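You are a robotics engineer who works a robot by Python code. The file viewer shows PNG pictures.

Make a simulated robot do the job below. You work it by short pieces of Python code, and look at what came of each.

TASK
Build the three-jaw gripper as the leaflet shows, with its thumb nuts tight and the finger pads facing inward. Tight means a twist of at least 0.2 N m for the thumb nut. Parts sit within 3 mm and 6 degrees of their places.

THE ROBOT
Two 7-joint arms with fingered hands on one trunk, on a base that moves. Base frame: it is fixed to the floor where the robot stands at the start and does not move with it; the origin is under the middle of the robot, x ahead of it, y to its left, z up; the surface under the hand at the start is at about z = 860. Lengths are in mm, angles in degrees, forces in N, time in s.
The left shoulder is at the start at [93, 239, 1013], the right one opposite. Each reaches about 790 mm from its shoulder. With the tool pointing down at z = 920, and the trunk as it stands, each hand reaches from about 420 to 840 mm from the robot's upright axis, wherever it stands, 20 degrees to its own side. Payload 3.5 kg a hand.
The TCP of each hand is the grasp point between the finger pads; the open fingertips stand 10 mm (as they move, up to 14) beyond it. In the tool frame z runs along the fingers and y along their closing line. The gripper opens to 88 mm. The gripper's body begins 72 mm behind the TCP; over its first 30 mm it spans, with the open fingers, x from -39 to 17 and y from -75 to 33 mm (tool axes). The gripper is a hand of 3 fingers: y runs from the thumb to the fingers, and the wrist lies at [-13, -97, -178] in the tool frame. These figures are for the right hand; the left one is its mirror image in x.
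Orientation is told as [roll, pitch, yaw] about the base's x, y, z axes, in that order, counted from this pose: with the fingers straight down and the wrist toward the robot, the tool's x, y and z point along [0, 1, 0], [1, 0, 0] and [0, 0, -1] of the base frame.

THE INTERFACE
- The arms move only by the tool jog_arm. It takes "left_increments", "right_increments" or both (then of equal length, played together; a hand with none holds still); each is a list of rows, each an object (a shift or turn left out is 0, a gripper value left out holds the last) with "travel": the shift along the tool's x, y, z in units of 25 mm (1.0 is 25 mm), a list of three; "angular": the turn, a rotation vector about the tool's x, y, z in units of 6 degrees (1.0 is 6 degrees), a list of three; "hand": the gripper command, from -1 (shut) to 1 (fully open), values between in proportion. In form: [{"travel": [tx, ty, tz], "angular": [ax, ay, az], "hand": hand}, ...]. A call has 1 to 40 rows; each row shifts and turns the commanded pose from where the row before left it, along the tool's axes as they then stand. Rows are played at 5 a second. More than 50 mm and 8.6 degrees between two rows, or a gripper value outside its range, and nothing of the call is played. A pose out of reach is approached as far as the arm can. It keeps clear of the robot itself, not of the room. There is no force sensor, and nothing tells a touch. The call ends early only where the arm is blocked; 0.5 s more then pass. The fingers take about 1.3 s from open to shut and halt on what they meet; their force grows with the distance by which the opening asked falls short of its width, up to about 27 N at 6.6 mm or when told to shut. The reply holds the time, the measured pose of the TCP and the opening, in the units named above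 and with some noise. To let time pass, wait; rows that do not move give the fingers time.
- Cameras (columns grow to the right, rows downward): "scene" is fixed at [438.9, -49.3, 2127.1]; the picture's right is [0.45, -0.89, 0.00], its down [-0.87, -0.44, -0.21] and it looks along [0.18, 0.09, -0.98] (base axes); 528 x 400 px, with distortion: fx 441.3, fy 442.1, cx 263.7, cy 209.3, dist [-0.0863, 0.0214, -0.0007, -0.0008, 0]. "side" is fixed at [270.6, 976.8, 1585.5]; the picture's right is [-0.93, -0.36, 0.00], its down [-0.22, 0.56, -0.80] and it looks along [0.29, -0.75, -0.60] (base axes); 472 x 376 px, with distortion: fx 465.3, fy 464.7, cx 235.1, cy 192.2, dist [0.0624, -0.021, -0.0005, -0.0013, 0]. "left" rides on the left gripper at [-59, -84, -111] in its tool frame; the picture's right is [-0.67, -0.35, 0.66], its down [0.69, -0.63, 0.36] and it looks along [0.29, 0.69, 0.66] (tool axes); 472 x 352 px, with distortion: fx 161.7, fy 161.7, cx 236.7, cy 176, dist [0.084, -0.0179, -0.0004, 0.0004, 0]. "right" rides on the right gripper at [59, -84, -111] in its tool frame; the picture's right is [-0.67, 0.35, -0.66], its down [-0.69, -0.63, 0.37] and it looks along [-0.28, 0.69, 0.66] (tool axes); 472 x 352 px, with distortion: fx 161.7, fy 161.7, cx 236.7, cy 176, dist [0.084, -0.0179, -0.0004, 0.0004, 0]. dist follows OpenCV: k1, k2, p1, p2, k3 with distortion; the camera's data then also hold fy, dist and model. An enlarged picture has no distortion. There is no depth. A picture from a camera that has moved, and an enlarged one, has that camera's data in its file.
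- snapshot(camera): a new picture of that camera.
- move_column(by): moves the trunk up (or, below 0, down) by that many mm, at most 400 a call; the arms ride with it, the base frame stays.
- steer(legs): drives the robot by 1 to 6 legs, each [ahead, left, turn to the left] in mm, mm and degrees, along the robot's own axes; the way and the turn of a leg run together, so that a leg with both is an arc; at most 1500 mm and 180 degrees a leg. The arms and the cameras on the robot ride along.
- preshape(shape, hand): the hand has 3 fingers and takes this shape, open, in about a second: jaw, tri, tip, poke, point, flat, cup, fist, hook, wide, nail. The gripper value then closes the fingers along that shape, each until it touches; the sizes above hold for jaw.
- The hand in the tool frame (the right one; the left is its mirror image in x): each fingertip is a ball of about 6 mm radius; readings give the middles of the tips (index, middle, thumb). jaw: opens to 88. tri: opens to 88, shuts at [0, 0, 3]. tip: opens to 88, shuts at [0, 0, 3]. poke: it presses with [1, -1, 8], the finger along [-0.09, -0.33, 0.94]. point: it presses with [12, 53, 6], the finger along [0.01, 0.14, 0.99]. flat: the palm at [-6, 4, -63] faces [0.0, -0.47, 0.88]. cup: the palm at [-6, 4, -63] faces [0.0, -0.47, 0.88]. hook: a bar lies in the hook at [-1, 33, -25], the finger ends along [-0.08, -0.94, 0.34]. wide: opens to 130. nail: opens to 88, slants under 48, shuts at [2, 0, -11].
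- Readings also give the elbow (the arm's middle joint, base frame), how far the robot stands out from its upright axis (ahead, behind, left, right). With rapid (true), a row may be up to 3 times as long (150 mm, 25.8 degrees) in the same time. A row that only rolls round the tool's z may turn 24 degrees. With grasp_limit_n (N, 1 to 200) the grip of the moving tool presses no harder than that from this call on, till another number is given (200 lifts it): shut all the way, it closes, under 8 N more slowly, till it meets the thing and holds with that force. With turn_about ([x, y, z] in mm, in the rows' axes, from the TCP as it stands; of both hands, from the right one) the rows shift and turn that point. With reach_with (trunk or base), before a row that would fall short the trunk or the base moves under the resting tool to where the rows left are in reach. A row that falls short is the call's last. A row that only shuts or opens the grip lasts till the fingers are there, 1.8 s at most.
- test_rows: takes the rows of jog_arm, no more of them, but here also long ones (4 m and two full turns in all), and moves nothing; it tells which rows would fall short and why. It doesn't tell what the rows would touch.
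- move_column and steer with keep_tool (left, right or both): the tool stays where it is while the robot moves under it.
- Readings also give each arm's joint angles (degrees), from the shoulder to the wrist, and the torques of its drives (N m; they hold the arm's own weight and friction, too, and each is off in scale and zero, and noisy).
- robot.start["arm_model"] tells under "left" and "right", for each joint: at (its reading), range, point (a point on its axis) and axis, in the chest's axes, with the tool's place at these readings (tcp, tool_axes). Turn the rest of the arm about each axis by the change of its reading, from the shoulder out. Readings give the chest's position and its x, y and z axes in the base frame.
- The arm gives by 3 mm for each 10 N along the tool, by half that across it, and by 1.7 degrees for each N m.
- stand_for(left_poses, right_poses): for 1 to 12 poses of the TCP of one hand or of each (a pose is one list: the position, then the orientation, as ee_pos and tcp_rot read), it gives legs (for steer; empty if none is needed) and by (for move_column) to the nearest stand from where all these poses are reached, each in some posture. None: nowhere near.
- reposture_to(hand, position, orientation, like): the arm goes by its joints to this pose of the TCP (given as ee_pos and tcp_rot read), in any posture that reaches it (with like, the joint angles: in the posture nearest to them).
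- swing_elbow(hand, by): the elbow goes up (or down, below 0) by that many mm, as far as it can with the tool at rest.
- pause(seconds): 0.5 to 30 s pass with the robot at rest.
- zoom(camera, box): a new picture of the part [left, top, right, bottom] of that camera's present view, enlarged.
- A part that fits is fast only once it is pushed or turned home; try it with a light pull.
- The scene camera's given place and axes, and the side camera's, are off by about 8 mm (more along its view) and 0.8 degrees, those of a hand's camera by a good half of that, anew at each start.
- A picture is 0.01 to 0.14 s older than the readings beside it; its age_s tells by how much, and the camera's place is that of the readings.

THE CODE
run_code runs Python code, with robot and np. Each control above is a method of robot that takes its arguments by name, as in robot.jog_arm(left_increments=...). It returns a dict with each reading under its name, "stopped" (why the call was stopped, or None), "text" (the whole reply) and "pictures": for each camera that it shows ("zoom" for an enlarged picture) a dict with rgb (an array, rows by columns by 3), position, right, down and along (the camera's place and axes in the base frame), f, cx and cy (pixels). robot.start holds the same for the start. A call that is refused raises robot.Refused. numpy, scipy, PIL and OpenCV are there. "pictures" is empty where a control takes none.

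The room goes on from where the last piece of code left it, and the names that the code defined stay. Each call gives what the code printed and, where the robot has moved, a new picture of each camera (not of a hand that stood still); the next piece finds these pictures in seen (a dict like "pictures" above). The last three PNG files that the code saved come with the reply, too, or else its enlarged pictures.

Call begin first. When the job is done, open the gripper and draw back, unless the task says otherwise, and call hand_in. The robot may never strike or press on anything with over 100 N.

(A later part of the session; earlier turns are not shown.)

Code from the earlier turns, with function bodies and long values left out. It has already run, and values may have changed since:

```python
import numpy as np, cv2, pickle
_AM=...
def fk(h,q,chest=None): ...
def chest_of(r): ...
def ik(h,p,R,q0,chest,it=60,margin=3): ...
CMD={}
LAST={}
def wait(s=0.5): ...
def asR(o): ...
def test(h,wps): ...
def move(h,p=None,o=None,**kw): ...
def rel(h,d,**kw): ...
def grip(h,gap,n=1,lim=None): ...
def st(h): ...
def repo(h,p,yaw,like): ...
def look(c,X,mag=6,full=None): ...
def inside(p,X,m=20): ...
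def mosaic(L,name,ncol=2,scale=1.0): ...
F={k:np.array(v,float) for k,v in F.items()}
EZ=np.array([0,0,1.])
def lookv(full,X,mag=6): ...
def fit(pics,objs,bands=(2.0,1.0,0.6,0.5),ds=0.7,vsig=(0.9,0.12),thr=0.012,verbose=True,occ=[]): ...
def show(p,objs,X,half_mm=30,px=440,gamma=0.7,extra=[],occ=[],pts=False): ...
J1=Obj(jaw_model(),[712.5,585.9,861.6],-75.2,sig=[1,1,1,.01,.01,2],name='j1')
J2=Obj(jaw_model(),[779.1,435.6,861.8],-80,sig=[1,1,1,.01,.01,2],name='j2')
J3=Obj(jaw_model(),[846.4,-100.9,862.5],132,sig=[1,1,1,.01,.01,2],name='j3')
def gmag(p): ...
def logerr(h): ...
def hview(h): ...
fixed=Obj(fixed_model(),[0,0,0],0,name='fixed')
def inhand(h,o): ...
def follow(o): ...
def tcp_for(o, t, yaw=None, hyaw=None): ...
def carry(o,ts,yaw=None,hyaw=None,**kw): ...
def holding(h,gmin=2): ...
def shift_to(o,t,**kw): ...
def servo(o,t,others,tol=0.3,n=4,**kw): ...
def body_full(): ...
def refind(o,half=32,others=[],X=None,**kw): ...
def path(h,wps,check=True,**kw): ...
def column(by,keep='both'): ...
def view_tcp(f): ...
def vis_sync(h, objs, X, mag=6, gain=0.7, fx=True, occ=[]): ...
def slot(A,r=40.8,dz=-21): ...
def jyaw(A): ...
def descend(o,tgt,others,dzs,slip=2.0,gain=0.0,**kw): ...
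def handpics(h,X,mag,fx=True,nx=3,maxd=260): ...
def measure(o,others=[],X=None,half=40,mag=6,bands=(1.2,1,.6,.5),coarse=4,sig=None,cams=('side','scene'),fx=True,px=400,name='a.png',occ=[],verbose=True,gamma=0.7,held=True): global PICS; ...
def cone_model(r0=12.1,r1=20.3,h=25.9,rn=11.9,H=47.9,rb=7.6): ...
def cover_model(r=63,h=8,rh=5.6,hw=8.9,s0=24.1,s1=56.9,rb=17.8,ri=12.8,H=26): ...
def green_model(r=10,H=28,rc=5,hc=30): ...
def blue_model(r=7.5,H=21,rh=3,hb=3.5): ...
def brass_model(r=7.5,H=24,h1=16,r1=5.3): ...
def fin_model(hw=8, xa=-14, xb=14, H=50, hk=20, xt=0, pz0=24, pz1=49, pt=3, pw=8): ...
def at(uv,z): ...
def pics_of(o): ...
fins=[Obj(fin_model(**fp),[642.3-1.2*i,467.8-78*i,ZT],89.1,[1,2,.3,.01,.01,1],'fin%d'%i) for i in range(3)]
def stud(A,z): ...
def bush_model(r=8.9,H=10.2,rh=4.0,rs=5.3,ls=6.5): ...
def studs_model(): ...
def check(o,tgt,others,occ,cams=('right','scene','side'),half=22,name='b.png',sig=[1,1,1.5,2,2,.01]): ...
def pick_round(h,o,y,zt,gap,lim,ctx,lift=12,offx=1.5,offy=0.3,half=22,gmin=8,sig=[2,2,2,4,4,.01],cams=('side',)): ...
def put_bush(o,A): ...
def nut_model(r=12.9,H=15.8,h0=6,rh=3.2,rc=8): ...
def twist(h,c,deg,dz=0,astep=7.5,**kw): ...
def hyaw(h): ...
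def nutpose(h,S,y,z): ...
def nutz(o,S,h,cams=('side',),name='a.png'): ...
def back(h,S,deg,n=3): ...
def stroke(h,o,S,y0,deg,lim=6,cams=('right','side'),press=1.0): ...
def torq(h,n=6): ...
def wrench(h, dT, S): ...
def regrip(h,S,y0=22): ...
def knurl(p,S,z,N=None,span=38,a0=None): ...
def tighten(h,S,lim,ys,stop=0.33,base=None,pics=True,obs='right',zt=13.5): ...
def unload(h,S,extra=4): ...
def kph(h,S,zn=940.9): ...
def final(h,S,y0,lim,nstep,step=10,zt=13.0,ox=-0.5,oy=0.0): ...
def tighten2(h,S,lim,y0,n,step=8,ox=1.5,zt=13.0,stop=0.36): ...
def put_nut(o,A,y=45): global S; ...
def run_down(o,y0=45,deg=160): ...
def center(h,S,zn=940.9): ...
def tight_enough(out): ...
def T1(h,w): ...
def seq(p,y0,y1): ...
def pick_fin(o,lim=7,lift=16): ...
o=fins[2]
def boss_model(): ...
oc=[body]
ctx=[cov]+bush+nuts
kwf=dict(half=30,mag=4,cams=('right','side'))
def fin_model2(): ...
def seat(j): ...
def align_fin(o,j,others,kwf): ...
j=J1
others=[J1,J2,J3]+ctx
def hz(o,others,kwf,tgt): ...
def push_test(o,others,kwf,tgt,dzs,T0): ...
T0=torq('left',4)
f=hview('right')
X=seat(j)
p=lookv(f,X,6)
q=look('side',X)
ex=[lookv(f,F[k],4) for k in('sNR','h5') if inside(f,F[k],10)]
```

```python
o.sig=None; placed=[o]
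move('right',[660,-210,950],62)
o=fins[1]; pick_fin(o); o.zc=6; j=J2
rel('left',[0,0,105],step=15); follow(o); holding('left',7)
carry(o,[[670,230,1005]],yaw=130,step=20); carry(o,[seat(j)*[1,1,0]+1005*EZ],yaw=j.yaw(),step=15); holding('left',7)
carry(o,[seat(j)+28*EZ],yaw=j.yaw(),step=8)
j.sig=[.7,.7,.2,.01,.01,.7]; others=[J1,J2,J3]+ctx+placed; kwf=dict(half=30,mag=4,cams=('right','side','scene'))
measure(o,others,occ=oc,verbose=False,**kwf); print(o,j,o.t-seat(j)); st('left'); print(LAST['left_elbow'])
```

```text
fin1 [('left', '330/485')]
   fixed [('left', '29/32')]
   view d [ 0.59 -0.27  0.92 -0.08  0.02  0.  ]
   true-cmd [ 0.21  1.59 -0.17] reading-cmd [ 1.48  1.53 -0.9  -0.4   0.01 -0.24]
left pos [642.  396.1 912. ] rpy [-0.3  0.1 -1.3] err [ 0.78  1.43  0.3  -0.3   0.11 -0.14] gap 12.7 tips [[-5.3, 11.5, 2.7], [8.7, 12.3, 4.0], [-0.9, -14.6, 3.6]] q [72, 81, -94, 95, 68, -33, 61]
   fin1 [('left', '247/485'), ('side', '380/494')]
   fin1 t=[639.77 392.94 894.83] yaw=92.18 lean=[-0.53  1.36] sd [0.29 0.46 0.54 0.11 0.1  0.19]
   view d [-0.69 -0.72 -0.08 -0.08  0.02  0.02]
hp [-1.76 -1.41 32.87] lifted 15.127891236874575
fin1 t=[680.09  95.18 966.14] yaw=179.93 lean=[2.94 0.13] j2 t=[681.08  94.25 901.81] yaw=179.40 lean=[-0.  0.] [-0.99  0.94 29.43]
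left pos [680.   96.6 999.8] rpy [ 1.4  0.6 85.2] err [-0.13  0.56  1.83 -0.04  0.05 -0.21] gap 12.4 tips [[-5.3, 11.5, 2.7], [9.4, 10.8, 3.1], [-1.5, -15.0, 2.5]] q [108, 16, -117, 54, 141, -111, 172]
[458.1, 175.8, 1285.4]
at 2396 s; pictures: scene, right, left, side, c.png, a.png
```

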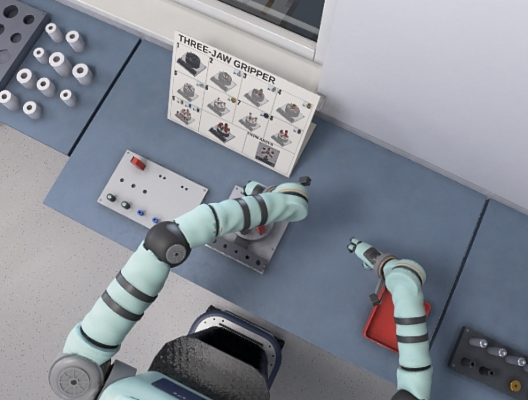

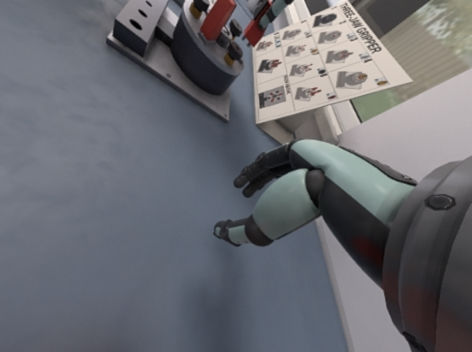

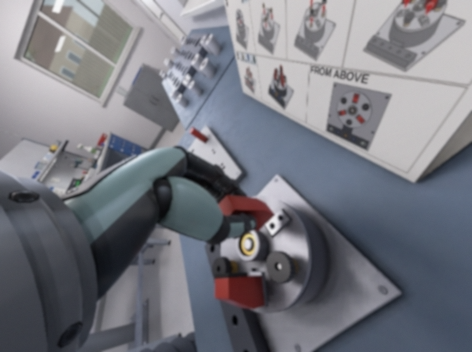

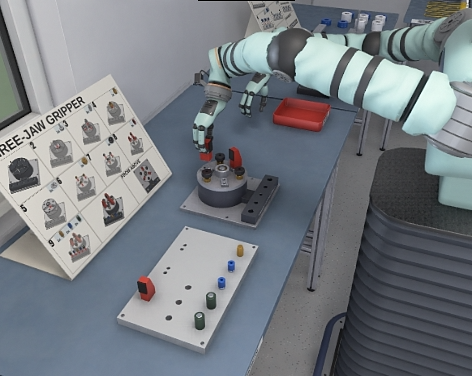

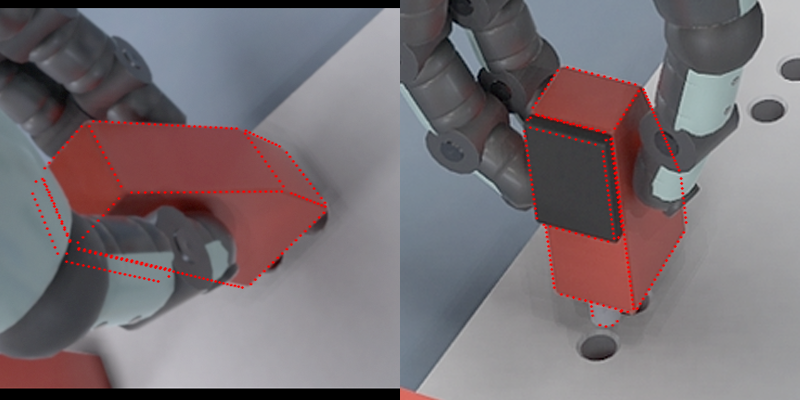

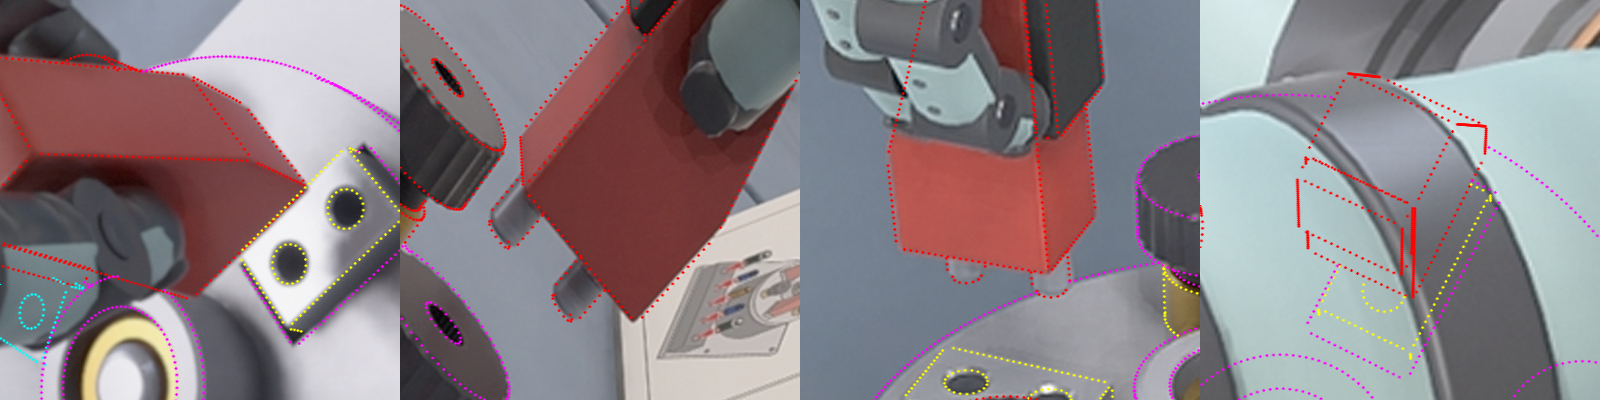

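```python
import inspect
print(st('left') if 'st' in globals() else None)
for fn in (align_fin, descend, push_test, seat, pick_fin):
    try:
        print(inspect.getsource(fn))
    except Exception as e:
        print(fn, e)
import os
print(os.getcwd(), sorted(os.listdir('.'))[:80])
```

```text
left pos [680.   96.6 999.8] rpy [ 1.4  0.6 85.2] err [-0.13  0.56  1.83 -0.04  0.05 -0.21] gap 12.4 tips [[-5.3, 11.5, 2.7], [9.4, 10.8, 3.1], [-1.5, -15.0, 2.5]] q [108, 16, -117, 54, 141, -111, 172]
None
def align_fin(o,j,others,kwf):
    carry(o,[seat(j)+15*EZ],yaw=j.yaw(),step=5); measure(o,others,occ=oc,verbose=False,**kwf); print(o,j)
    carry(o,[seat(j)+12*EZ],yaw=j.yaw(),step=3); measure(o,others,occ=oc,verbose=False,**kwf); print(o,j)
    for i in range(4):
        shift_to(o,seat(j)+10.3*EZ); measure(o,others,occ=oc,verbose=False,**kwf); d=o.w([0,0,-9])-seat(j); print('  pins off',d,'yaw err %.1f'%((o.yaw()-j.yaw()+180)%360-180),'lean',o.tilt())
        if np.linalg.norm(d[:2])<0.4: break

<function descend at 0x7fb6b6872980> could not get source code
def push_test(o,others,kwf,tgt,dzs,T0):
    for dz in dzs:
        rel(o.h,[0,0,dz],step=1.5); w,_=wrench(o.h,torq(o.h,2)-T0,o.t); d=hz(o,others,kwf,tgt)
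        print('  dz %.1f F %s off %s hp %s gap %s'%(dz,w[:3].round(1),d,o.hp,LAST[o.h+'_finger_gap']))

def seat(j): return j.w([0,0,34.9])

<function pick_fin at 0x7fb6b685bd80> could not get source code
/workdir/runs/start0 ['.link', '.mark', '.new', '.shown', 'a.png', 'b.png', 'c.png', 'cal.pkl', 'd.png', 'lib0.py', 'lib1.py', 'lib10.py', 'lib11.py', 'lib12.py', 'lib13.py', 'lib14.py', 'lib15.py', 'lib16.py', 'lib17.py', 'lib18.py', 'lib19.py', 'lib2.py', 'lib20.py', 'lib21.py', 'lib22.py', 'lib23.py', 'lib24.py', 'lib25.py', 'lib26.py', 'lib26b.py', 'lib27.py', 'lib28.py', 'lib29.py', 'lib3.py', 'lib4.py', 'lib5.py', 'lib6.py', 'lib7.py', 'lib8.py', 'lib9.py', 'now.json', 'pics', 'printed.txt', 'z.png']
at 2396 s; pictures: none, as the robot has not moved
```

```python
import re,glob
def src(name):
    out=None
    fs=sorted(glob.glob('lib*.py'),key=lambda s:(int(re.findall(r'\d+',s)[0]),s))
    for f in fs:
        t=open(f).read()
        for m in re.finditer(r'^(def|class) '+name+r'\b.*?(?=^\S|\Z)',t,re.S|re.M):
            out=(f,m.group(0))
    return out
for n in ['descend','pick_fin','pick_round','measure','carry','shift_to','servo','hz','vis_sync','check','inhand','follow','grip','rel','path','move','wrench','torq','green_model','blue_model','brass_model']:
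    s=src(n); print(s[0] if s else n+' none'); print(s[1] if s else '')
```

```text
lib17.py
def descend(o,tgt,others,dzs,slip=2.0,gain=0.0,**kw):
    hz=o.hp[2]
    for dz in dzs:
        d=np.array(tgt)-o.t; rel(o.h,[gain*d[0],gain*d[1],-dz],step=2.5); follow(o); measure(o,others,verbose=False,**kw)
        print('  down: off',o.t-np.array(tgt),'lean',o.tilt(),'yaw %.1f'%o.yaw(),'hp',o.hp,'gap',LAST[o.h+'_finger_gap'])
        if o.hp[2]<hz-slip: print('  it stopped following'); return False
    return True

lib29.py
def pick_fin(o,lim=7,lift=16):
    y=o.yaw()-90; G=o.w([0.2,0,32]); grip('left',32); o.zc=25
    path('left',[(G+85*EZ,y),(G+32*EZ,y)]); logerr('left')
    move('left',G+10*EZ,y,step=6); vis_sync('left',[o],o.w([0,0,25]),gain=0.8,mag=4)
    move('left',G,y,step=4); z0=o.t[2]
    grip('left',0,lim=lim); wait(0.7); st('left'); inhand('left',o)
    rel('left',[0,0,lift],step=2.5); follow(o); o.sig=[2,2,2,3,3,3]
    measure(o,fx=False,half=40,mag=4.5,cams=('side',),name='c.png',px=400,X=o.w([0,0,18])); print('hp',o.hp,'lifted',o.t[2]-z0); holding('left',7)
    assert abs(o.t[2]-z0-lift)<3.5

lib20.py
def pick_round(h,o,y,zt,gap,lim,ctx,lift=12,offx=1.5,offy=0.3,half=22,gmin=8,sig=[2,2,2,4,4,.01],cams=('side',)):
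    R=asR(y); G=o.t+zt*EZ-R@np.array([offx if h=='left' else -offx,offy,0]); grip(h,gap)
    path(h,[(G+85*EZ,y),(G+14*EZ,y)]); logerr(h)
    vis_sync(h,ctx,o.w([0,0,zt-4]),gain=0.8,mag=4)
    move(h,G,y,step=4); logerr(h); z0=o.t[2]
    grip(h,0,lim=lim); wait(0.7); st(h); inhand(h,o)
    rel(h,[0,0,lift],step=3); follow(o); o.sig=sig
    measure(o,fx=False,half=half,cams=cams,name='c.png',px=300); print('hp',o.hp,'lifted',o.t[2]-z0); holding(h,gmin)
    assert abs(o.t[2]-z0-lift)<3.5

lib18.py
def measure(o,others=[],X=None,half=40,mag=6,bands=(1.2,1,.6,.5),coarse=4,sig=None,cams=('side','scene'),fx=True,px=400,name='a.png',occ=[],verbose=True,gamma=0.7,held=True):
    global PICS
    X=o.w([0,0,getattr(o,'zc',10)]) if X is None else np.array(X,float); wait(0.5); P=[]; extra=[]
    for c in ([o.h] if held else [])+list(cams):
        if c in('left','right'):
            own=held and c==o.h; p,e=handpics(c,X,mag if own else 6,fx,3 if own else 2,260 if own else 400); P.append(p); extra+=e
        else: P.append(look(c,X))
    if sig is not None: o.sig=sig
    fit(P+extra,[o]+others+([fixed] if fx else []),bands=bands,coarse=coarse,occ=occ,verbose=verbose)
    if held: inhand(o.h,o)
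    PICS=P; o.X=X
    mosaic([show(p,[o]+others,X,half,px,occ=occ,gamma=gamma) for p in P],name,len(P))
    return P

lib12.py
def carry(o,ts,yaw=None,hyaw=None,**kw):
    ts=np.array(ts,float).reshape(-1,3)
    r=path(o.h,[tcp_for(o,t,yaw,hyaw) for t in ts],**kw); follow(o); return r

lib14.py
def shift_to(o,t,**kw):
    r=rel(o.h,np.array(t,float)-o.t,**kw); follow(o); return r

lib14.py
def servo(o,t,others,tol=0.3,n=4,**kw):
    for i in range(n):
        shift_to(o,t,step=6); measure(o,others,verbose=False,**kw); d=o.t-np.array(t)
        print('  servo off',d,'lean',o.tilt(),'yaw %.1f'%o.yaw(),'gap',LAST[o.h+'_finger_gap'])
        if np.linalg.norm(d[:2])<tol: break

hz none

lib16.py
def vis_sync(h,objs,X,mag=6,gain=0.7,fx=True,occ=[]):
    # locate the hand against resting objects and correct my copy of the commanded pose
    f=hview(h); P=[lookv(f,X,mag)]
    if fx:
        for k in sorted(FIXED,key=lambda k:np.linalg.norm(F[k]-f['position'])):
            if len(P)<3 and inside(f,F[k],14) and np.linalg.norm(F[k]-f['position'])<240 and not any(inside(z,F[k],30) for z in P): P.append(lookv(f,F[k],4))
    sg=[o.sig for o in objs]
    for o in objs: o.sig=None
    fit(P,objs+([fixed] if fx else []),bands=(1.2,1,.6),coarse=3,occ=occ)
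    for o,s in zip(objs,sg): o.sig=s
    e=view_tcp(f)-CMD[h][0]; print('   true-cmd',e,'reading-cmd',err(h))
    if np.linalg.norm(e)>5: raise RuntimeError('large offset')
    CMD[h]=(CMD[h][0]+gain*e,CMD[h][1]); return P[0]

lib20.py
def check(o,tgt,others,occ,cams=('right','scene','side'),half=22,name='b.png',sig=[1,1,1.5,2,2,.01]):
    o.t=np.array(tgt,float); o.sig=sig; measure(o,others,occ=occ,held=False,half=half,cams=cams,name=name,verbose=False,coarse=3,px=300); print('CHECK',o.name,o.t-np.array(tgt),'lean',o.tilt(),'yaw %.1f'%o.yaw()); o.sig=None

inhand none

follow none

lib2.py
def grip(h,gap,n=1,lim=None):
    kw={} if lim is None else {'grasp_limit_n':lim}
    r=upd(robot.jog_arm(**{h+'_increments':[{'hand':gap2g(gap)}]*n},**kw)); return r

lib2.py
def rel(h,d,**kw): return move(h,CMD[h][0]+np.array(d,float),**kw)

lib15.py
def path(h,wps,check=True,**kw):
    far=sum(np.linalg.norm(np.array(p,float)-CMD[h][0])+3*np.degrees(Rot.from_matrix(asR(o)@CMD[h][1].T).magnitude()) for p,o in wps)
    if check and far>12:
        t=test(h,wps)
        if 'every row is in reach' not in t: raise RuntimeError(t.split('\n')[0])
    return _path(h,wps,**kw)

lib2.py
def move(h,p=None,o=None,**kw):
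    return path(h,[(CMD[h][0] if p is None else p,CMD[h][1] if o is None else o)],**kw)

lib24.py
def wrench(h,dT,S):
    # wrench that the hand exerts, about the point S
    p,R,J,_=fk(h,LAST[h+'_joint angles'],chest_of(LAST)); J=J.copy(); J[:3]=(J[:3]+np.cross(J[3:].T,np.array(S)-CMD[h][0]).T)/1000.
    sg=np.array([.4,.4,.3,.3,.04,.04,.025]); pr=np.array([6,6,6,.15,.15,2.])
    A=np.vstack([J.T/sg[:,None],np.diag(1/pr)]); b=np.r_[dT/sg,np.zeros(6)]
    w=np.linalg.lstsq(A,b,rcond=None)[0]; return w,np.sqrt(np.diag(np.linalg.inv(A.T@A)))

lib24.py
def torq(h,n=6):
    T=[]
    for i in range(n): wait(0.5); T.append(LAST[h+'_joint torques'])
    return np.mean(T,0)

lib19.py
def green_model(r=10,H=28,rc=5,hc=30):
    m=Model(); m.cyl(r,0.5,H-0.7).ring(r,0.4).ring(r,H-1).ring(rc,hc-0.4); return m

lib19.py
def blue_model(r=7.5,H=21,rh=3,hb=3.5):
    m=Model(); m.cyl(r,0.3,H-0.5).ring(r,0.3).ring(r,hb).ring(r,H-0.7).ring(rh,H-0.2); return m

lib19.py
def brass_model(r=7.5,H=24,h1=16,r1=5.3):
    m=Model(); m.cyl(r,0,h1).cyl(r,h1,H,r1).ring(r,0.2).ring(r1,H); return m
at 2396 s; pictures: none, as the robot has not moved
```

```python
kwf=dict(half=30,mag=4,cams=('right','side'))
j.sig=[.3,.3,.1,.01,.01,.3]
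align_fin(o,j,others,kwf); st('left')
```

```text
fin1 t=[680.99  94.38 951.54] yaw=179.36 lean=[-0.01  0.09] j2 t=[681.06  94.23 901.75] yaw=179.54 lean=[-0.  0.]
fin1 t=[681.01  94.11 948.73] yaw=179.22 lean=[-0.08  0.07] j2 t=[680.97  94.28 901.69] yaw=179.53 lean=[-0.  0.]
  pins off [-0.09 -0.01  1.4 ] yaw err 0.8 lean [-0.01  0.18]
left pos [681.   95.5 980.3] rpy [-1.6  0.3 84.8] err [ 1.47  0.5   1.52 -0.21 -0.03 -0.24] gap 12.1 tips [[-5.3, 11.5, 2.7], [9.4, 10.8, 3.1], [-1.5, -15.0, 2.5]] q [108, 15, -120, 57, 137, -105, 173]
at 2400 s; pictures: scene, left, side, a.png
```

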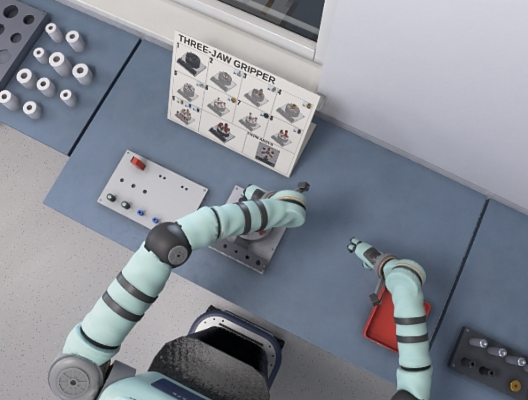

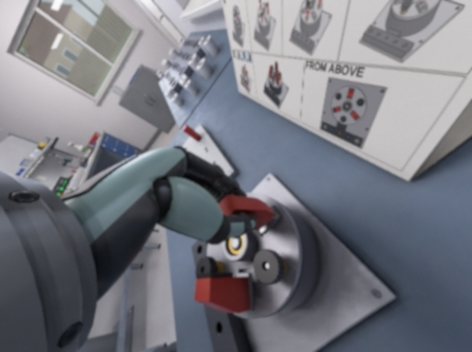

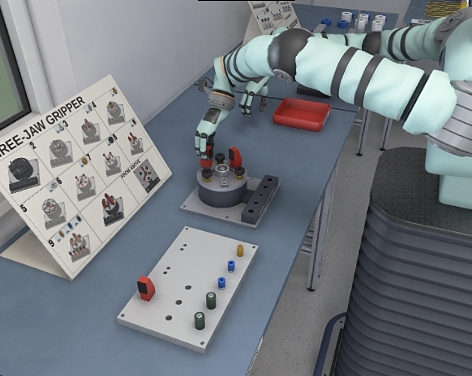

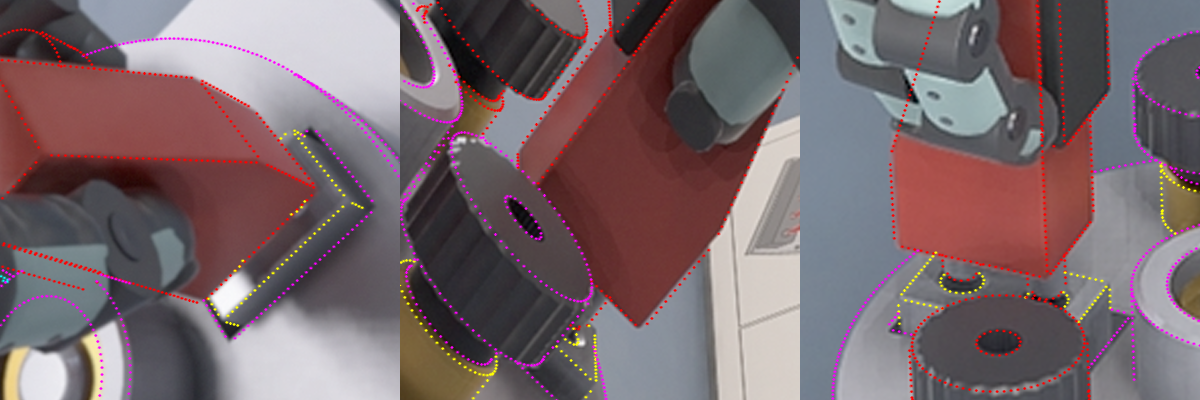

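```python
ok=descend(o,seat(j),others,[2,2,2.5,2.5,1.5],gain=0.4,slip=2,occ=oc,**kwf); print(ok,j); st('left')
```

```text
down: off [ 0.32 -1.03  8.16] lean [0.1 0.1] yaw 179.8 hp [-1.07 -1.66 32.09] gap 12.1
  down: off [ 0.05 -0.2   6.41] lean [-0.93  0.26] yaw -179.7 hp [-0.9  -1.25 31.83] gap 12.1
  down: off [ 0.24 -0.39  4.23] lean [-0.09 -0.44] yaw -179.8 hp [-1.14 -1.5  31.52] gap 12.1
  down: off [ 0.17 -0.37  1.45] lean [-1.7   0.48] yaw 179.6 hp [-1.16 -1.64 31.8 ] gap 12.1
  down: off [ 0.11 -0.19  1.08] lean [-0.53  0.49] yaw 179.7 hp [-1.2  -1.6  30.66] gap 12.1
True j2 t=[680.8   94.51 901.91] yaw=179.64 lean=[-0.  0.]
left pos [680.5  95.8 969.8] rpy [-1.6  0.3 84.8] err [ 1.25  0.01  1.52 -0.21 -0.03 -0.24] gap 12.1 tips [[-5.3, 11.5, 2.7], [9.4, 10.8, 3.1], [-1.4, -13.6, 3.2]] q [107, 15, -120, 56, 136, -104, 173]
at 2406 s; pictures: scene, left, side, a.png
```

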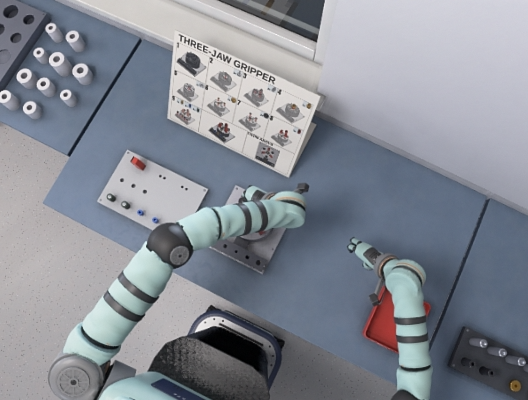

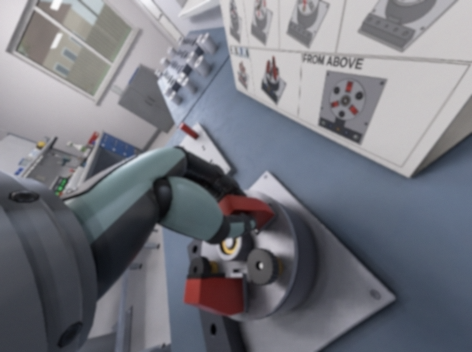

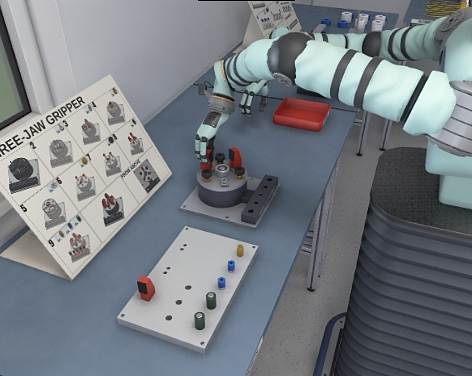

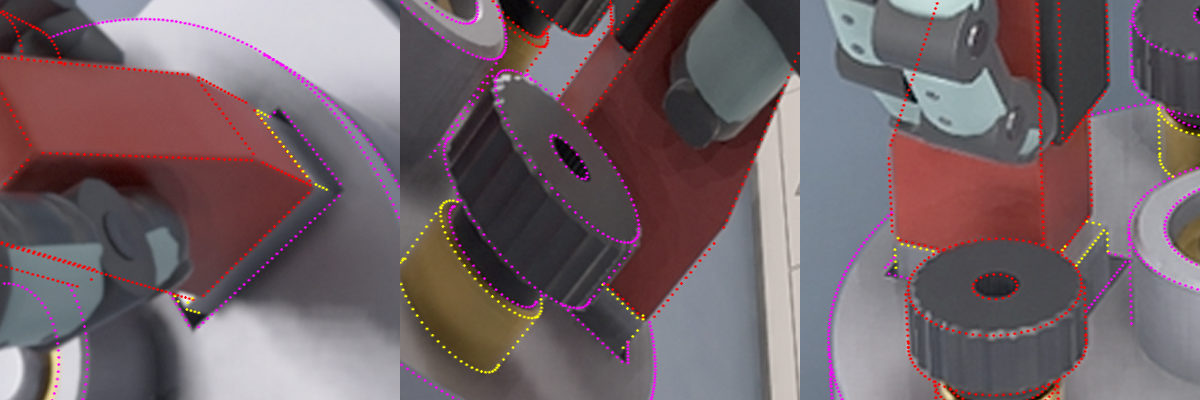

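```python
rel('left',[0,0,1.2]); T0=torq('left',4); grip('left',0,lim=14,n=2); j.sig=None
push_test(o,others,kwf,seat(j),[-2,-1.5,-1.5,-1.5,3,3,2,2],T0); st('left')
```

```text
dz -2.0 F [-0.9  0.5 -3.3] off [ 0.49 -1.64  0.99] hp [-1.47 -2.69 29.74] gap 11.9
  dz -1.5 F [-0.6  0.4 -5.7] off [ 0.56 -1.69  0.94] hp [-1.59 -2.73 28.29] gap 12.0
  dz -1.5 F [-0.9  0.1 -7.4] off [ 0.57 -1.64  0.93] hp [-1.63 -2.68 26.8 ] gap 12.1
  dz -1.5 F [ -0.8   0.1 -11.4] off [ 0.64 -2.09  0.82] hp [-1.78 -3.12 25.41] gap 12.4
  dz 3.0 F [-1.1  0.7 -5.4] off [ 0.61 -2.02  0.84] hp [-1.67 -3.05 28.39] gap 12.4
  dz 3.0 F [-0.3  0.5 -1.5] off [ 0.38 -1.86  0.94] hp [-1.34 -2.91 31.28] gap 11.2
  dz 2.0 F [1.3 0.  4. ] off [ 0.3  -0.82  1.17] hp [-1.12 -1.88 33.05] gap 11.7
  dz 2.0 F [1.  0.5 6.5] off [ 0.45 -0.84  1.33] hp [-1.22 -1.88 34.89] gap 11.0
left pos [680.6  95.5 971.9] rpy [-1.6  0.2 84.8] err [ 1.35 -0.29 -1.08 -0.11 -0.04 -0.24] gap 11.0 tips [[-6.4, 11.6, 3.8], [8.8, 11.3, 2.9], [-1.0, -14.1, 3.1]] q [107, 15, -120, 56, 136, -104, 174]
at 2427 s; pictures: scene, side, a.png
```

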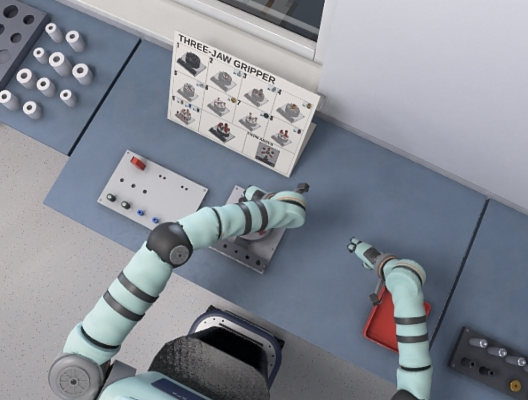

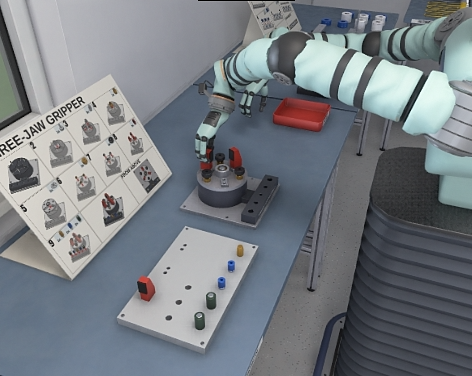

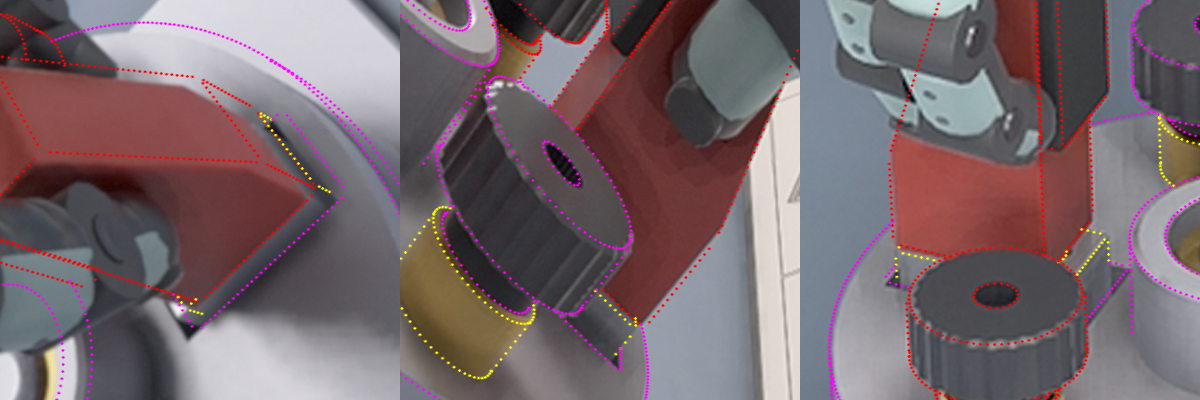

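```python
rel('left',[0,0,-3.0]); grip('left',28,lim=7); wait(0.5)
rel('left',[0,0,30],step=5); rel('left',[0,0,45],step=10); st('left')
print(o, fins[0], J3)
o.t=seat(j)+0.8*EZ
o.sig=[1,1,1,1,1,1]
measure(o,others,occ=oc,held=False,half=35,cams=('right','side'),verbose=False,X=o.w([0,0,20])); print(o,o.t-seat(j))
o.sig=None; placed.append(o)
```

```text
left pos [ 678.6   94.9 1046.3] rpy [-1.6  0.2 84.8] err [-0.65 -0.89  1.32 -0.11 -0.04 -0.24] gap 26.0 tips [[-4.6, 20.0, 4.1], [9.3, 20.6, 3.6], [0.2, -20.7, 2.6]] q [115, 19, -119, 60, 143, -111, 174]
fin1 t=[681.24  93.67 938.14] yaw=179.45 lean=[-0.37  0.68] fin0 t=[642.39 469.32 879.62] yaw=88.85 lean=[ 0.01 -0.  ] j3 t=[619.7  131.61 902.11] yaw=-60.61 lean=[ 0. -0.]
fin1 t=[681.39  93.38 937.9 ] yaw=179.60 lean=[-0.1   0.82] [ 0.59 -1.13  1.09]
at 2434 s; pictures: scene, left, side, a.png
```

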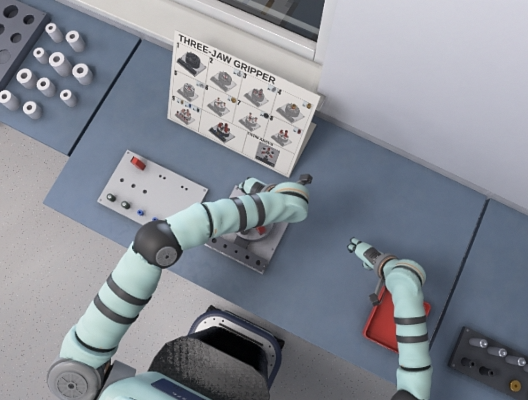

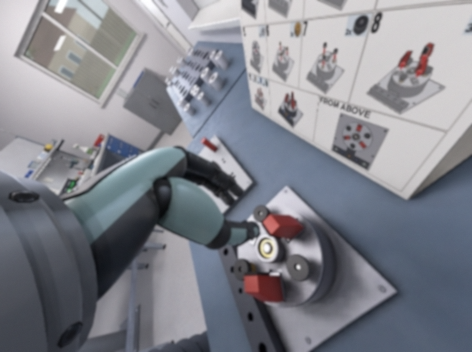

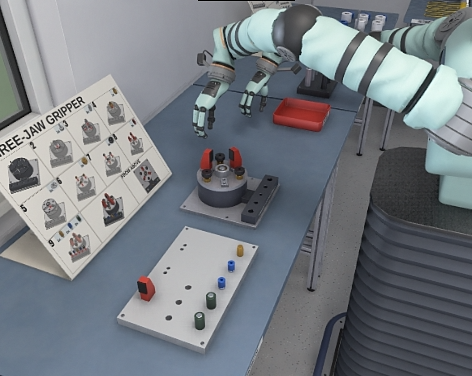

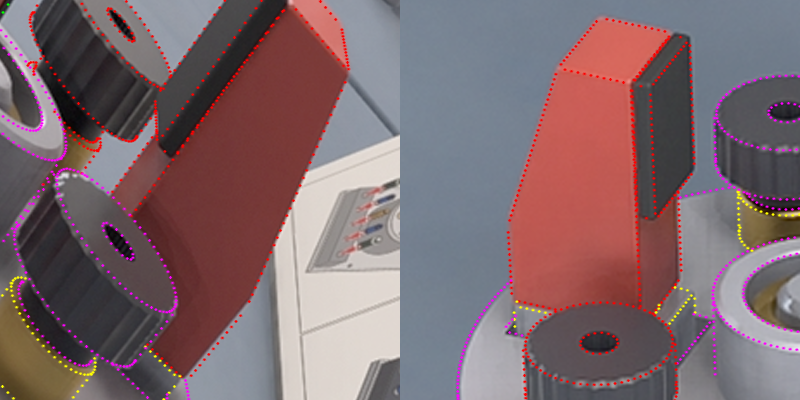

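```python
o=fins[0]; j=J3
path('left',[((660,200,1060),60),((645,400,1040),0)]); logerr('left'); st('left')
pick_fin(o)
```

```text
left pos [ 645.1  398.8 1038.9] rpy [0.1 0.  0.2] err [ 0.1 -1.2 -1.1  0.1  0.   0.2] gap 26.0 tips [[-4.6, 20.0, 4.1], [9.3, 20.6, 3.6], [0.2, -20.7, 2.6]] q [102, 90, -112, 101, 91, -42, 52]
   fin0 [('left', '317/485')]
   fixed [('left', '7/32'), ('left', '24/32')]
   view d [-0.89 -1.59 -0.07 -0.07  0.03 -0.01]
   true-cmd [ 0.24 -0.08 -1.47] reading-cmd [ 0.71 -0.02 -1.72 -0.2   0.   -0.15]
left pos [643.3 468.4 912.6] rpy [-0.2  0.1 -1.4] err [ 0.91 -1.12  0.98 -0.2   0.1  -0.25] gap 13.7 tips [[-5.2, 12.8, 3.3], [8.4, 12.9, 3.8], [-0.2, -12.9, 2.0]] q [82, 82, -113, 85, 93, -18, 30]
   fin0 [('left', '228/485'), ('side', '374/492')]
   fin0 t=[640.55 469.11 895.26] yaw=89.45 lean=[ 1.31 -0.04] sd [0.31 0.42 0.56 0.11 0.1  0.18]
   view d [-0.09 -1.    0.26 -0.05  0.02 -0.01]
hp [-0.45 -1.84 32.36] lifted 15.644541931586673
at 2450 s; pictures: scene, left, side, c.png
```

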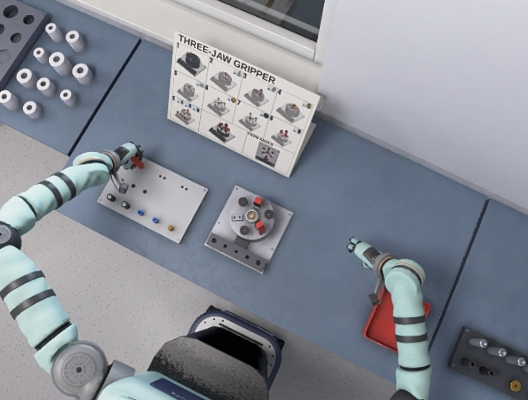

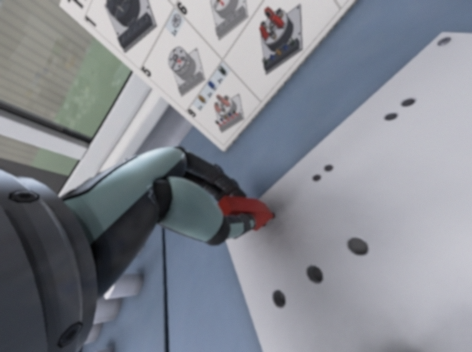

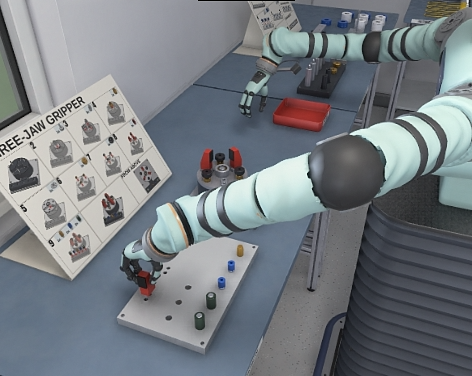

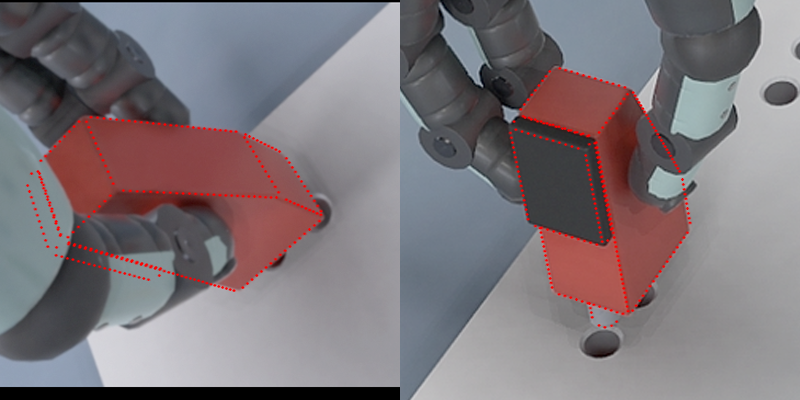

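```python
o.zc=6; S=seat(j); print(S, j.yaw())
rel('left',[0,0,60],step=10); follow(o)
wps=[tcp_for(o,[620,400,1015],None,-30),tcp_for(o,[610,300,1020],None,-90),tcp_for(o,[S[0]-3,S[1]+40,1020],None,-140),tcp_for(o,[S[0],S[1],1010],j.yaw(),None)]
print(test('left',wps))
path('left',wps); follow(o); logerr('left'); st('left')
```

```text
[619.7  131.61 937.01] -60.605679134953334
left hand would fall short: row 10, 11 (row 10: joint 5 at its end (1 is at the shoulder); short by 16.0 mm and 6.0 degrees; another posture of the arm reaches the last pose; with reach_with the robot looks for a place from which the rows are in reach)
left fingertips at the last pose, as now bent (base frame): [[607.0, 128.0, 1042.0], [613.0, 117.0, 1042.0], [631.0, 138.0, 1041.0]]
Traceback (most recent call last):
  File "code120", line 5, in <module>
    path('left',wps); follow(o); logerr('left'); st('left')
    ~~~~^^^^^^^^^^^^
RuntimeError: left hand would fall short: row 10, 11 (row 10: joint 5 at its end (1 is at the shoulder); short by 16.0 mm and 6.0 degrees; another posture of the arm reaches the last pose; with reach_with the robot looks for a place from which the rows are in reach)
at 2452 s; pictures: scene, left, side
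```

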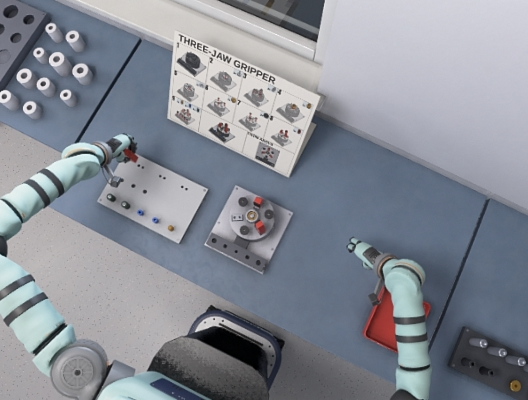

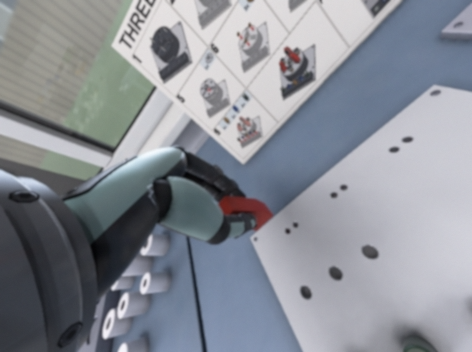

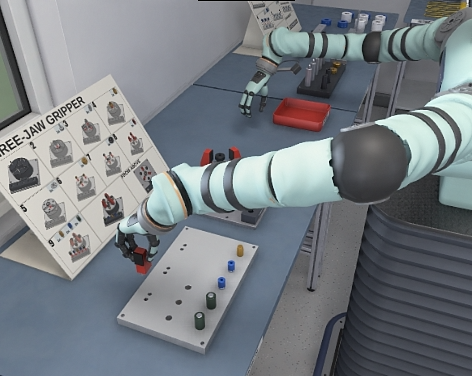

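```python
st('left'); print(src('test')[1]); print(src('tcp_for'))
fin=[tcp_for(o,[S[0],S[1],1010],j.yaw(),None),tcp_for(o,[S[0],S[1],930],j.yaw(),None)]
cands={
'a':[tcp_for(o,[620,300,1015],None,0),tcp_for(o,[S[0],S[1]+20,1015],None,0),tcp_for(o,[S[0],S[1],1015],None,-80)],
'b':[tcp_for(o,[620,300,1015],None,0),tcp_for(o,[S[0],S[1]+20,1015],None,-30),tcp_for(o,[S[0],S[1],1015],None,-90)],
'c':[tcp_for(o,[620,300,1005],None,-20),tcp_for(o,[S[0],S[1]+60,1005],None,-60),tcp_for(o,[S[0],S[1],1005],None,-100)],
'd':[tcp_for(o,[640,400,960],None,-50),tcp_for(o,[640,330,960],None,-110),tcp_for(o,[640,260,980],None,-150),tcp_for(o,[630,220,1005],None,-150)],
}
for k,v in cands.items(): print(k,test('left',v+fin).split('\n')[0])
```

```text
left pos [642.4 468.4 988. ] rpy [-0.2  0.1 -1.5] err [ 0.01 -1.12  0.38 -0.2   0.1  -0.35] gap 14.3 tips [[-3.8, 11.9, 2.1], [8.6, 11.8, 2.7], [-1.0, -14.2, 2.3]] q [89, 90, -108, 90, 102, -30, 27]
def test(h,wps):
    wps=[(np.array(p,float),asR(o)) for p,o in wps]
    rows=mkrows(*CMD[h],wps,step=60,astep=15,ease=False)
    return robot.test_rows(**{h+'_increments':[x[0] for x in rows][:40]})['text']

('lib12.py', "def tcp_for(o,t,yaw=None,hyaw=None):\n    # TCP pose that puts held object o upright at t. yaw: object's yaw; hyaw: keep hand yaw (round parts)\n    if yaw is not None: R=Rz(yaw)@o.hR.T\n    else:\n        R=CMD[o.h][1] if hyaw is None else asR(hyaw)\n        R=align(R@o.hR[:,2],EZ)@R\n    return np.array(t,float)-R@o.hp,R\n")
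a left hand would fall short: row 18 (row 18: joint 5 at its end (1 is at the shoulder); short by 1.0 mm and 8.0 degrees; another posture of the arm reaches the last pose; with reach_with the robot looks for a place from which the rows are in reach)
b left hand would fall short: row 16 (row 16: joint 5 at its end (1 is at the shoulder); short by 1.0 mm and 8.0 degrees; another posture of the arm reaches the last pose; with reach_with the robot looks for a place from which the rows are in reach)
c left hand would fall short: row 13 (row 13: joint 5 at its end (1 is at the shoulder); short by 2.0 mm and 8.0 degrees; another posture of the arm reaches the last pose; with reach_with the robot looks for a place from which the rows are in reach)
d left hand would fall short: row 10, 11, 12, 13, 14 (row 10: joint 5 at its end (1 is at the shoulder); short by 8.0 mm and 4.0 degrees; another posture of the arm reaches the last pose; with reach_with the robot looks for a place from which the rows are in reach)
at 2452 s; pictures: scene, side
```

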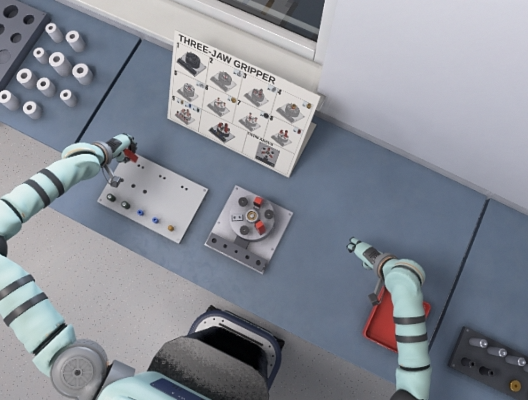

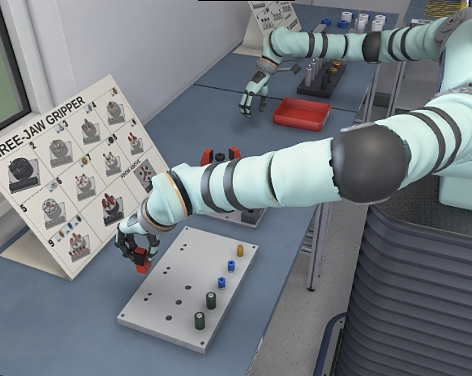

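```python
am=robot.start['arm_model']['left']
print([ (jn['range']) for jn in (am['joints'] if 'joints' in am else am)] if True else am)
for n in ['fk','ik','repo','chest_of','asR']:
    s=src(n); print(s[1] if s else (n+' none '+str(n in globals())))
```

```text
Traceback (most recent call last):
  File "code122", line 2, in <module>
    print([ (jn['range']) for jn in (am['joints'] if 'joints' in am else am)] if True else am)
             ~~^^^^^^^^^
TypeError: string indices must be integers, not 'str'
at 2452 s; pictures: none, as the robot has not moved
```

```python
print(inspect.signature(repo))
ch=chest_of(LAST); rng=np.random.default_rng(0)
def sols(h,p,R,n=150):
    out=[]
    m=_AM[h]
    for i in range(n):
        q0=m['rng'][:,0]+rng.random(7)*(m['rng'][:,1]-m['rng'][:,0])
        q,e=ik(h,p,R,q0,ch,it=80)
        if e<1 and not any(np.abs(q-x).max()<15 for x in out): out.append(q)
    return out
p,R=tcp_for(o,[S[0],S[1],945],j.yaw(),None); print(p)
for q in sorted(sols('left',p,R),key=lambda q:(round(q[0]/60),q[2])):
    pts=fk('left',q,ch)[3]; mg=np.minimum(q-_AM['left']['rng'][:,0],_AM['left']['rng'][:,1]-q).min()
    print(q.round(0),'elbow',pts[3].round(0),'wrist',pts[5].round(0),'margin %.0f'%mg)
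print(LAST['left_joint angles'])
```

```text
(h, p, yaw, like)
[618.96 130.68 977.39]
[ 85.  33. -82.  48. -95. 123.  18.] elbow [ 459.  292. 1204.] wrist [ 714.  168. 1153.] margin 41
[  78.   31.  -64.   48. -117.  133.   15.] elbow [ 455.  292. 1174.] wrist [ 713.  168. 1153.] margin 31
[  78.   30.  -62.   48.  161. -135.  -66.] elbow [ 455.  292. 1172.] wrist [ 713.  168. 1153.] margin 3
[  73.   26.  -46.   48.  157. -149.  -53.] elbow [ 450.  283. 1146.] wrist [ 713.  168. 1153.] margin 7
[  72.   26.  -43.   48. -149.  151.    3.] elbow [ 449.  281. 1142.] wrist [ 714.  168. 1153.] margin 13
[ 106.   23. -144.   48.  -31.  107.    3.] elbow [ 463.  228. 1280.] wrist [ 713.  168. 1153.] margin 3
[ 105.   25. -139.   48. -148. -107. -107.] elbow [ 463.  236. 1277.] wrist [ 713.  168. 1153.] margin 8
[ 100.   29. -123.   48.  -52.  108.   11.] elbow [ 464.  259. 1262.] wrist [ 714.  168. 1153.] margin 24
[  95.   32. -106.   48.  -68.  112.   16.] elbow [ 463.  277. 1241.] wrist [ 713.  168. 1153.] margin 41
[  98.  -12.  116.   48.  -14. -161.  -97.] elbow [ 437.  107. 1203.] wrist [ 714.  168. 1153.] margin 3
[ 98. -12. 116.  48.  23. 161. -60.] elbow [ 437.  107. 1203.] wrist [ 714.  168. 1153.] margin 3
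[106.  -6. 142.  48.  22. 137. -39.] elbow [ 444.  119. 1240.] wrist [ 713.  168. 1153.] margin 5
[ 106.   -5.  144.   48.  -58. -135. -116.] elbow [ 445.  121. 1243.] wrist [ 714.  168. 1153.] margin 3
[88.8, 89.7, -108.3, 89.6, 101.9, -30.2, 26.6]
at 2452 s; pictures: none, as the robot has not moved
```

```python
qa,e=ik('left',np.array([600,430,1090.]),CMD['left'][1],LAST['left_joint angles'],ch); print(qa.round(0),e)
for tgt,yw in [((600,300,1100),-151),((600,380,1100),-120),((600,400,1100),-90),((600,430,1100),-60)]:
    qb,e=ik('left',np.array(tgt,float),asR(yw),[90,70,-100,75,-85,70,-30],ch); print(tgt,yw,qb.round(0),e)
    P=[];
    for s in np.linspace(0,1,11):
        p_,R_,_,pts=fk('left',qa+(qb-qa)*s,ch); cam=p_+R_@np.array([-59,-84,-111]); tip=p_+R_@np.array([0,0,42])
        P.append(np.r_[tip,cam,np.degrees(np.arccos(-R_[2,2]))])
    print(np.array(P).round(0))
```

```text
[ 104.  101. -107.  105.  102.  -49.   40.] 0.014530217385233668
(600, 300, 1100) -151 [ 107.   57. -114.   59.  -80.  132.   -5.] 0.19361369702770348
[[ 600.  430. 1048.  515.  373. 1201.    0.]
 [ 681.  433. 1084.  547.  375. 1197.   18.]
 [ 742.  411. 1128.  574.  374. 1195.   35.]
 [ 777.  367. 1164.  595.  371. 1192.   48.]
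 [ 785.  311. 1182.  610.  367. 1187.   56.]
 [ 770.  259. 1174.  620.  366. 1181.   58.]
 [ 738.  225. 1146.  627.  369. 1175.   54.]
 [ 699.  217. 1108.  633.  376. 1174.   45.]
 [ 659.  234. 1075.  637.  385. 1178.   31.]
 [ 625.  266. 1057.  642.  392. 1191.   16.]
 [ 600.  300. 1058.  645.  392. 1211.    0.]]
(600, 380, 1100) -120 [ 101.   69. -110.   55.  -72.  123.   17.] 0.08289667521363225
[[ 600.  430. 1048.  515.  373. 1201.    0.]
 [ 676.  444. 1084.  546.  383. 1200.   17.]
 [ 733.  438. 1127.  571.  390. 1201.   33.]
 [ 769.  412. 1165.  589.  395. 1200.   45.]
 [ 781.  375. 1185.  599.  399. 1197.   53.]
 [ 774.  336. 1182.  604.  406. 1191.   55.]
 [ 751.  309. 1159.  605.  418. 1184.   52.]
 [ 717.  302. 1124.  602.  434. 1180.   43.]
 [ 678.  316. 1089.  599.  453. 1182.   31.]
 [ 637.  345. 1065.  594.  471. 1193.   16.]
 [ 600.  380. 1058.  591.  482. 1211.    0.]]
(600, 400, 1100) -90 [  97.   81. -102.   66.  -61.   99.   55.] 0.016226149035222417
[[ 600.  430. 1048.  515.  373. 1201.    0.]
 [ 666.  444. 1081.  543.  383. 1204.   15.]
 [ 717.  443. 1122.  563.  389. 1209.   29.]
 [ 749.  427. 1159.  576.  394. 1213.   40.]
 [ 763.  399. 1182.  582.  397. 1213.   47.]
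 [ 760.  368. 1188.  581.  403. 1209.   49.]
 [ 743.  343. 1173.  575.  413. 1203.   47.]
 [ 716.  332. 1144.  567.  428. 1198.   40.]
 [ 681.  340. 1109.  558.  447. 1196.   29.]
 [ 641.  364. 1078.  549.  467. 1200.   15.]
 [ 600.  400. 1058.  541.  484. 1211.    0.]]
(600, 430, 1100) -60 [ 95.  91. -99.  78. -57.  76.  90.] 0.019652416674725236
[[ 600.  430. 1048.  515.  373. 1201.    0.]
 [ 656.  447. 1077.  539.  383. 1205.   14.]
 [ 699.  451. 1113.  556.  391. 1211.   26.]
 [ 729.  442. 1147.  565.  396. 1218.   36.]
 [ 742.  423. 1171.  567.  399. 1221.   42.]
 [ 742.  399. 1180.  562.  404. 1220.   44.]
 [ 729.  379. 1171.  553.  411. 1217.   43.]
 [ 706.  369. 1148.  542.  423. 1211.   36.]
 [ 675.  374. 1116.  529.  439. 1208.   27.]
 [ 639.  395. 1084.  517.  457. 1207.   14.]
 [ 600.  430. 1058.  507.  473. 1211.    0.]]
at 2452 s; pictures: none, as the robot has not moved
```

```python
move('left',[600,430,1090]); follow(o)
repo('left',[600,400,1100],-90,[97,81,-102,66,-61,99,55]); follow(o); st('left'); holding('left',7)
wps=[tcp_for(o,[S[0]-3,S[1]+120,1030],None,-140),tcp_for(o,[S[0],S[1],1010],j.yaw(),None),tcp_for(o,[S[0],S[1],930],j.yaw(),None)]
print(test('left',wps))
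```

```text
ik [  97.   81. -102.   66.  -61.   99.   55.] 0.03197109537697674
Traceback (most recent call last):
  File "code126", line 2, in <module>
    repo('left',[600,400,1100],-90,[97,81,-102,66,-61,99,55]); follow(o); st('left'); holding('left',7)
    ~~~~^^^^^^^^^^^^^^^^^^^^^^^^^^^^^^^^^^^^^^^^^^^^^^^^^^^^^
  File "code13", line 4, in repo
    r=upd(robot.reposture_to(hand=h,position=[float(x) for x in p],orientation=R2rpy(R).tolist(),like=q.tolist()))
          ~~~~~~~~~~~~~~~~~~^^^^^^^^^^^^^^^^^^^^^^^^^^^^^^^^^^^^^^^^^^^^^^^^^^^^^^^^^^^^^^^^^^^^^^^^^^^^^^^^^^^^^
Refused: it found no way there; nothing moved
at 2454 s; pictures: scene, left, side
```

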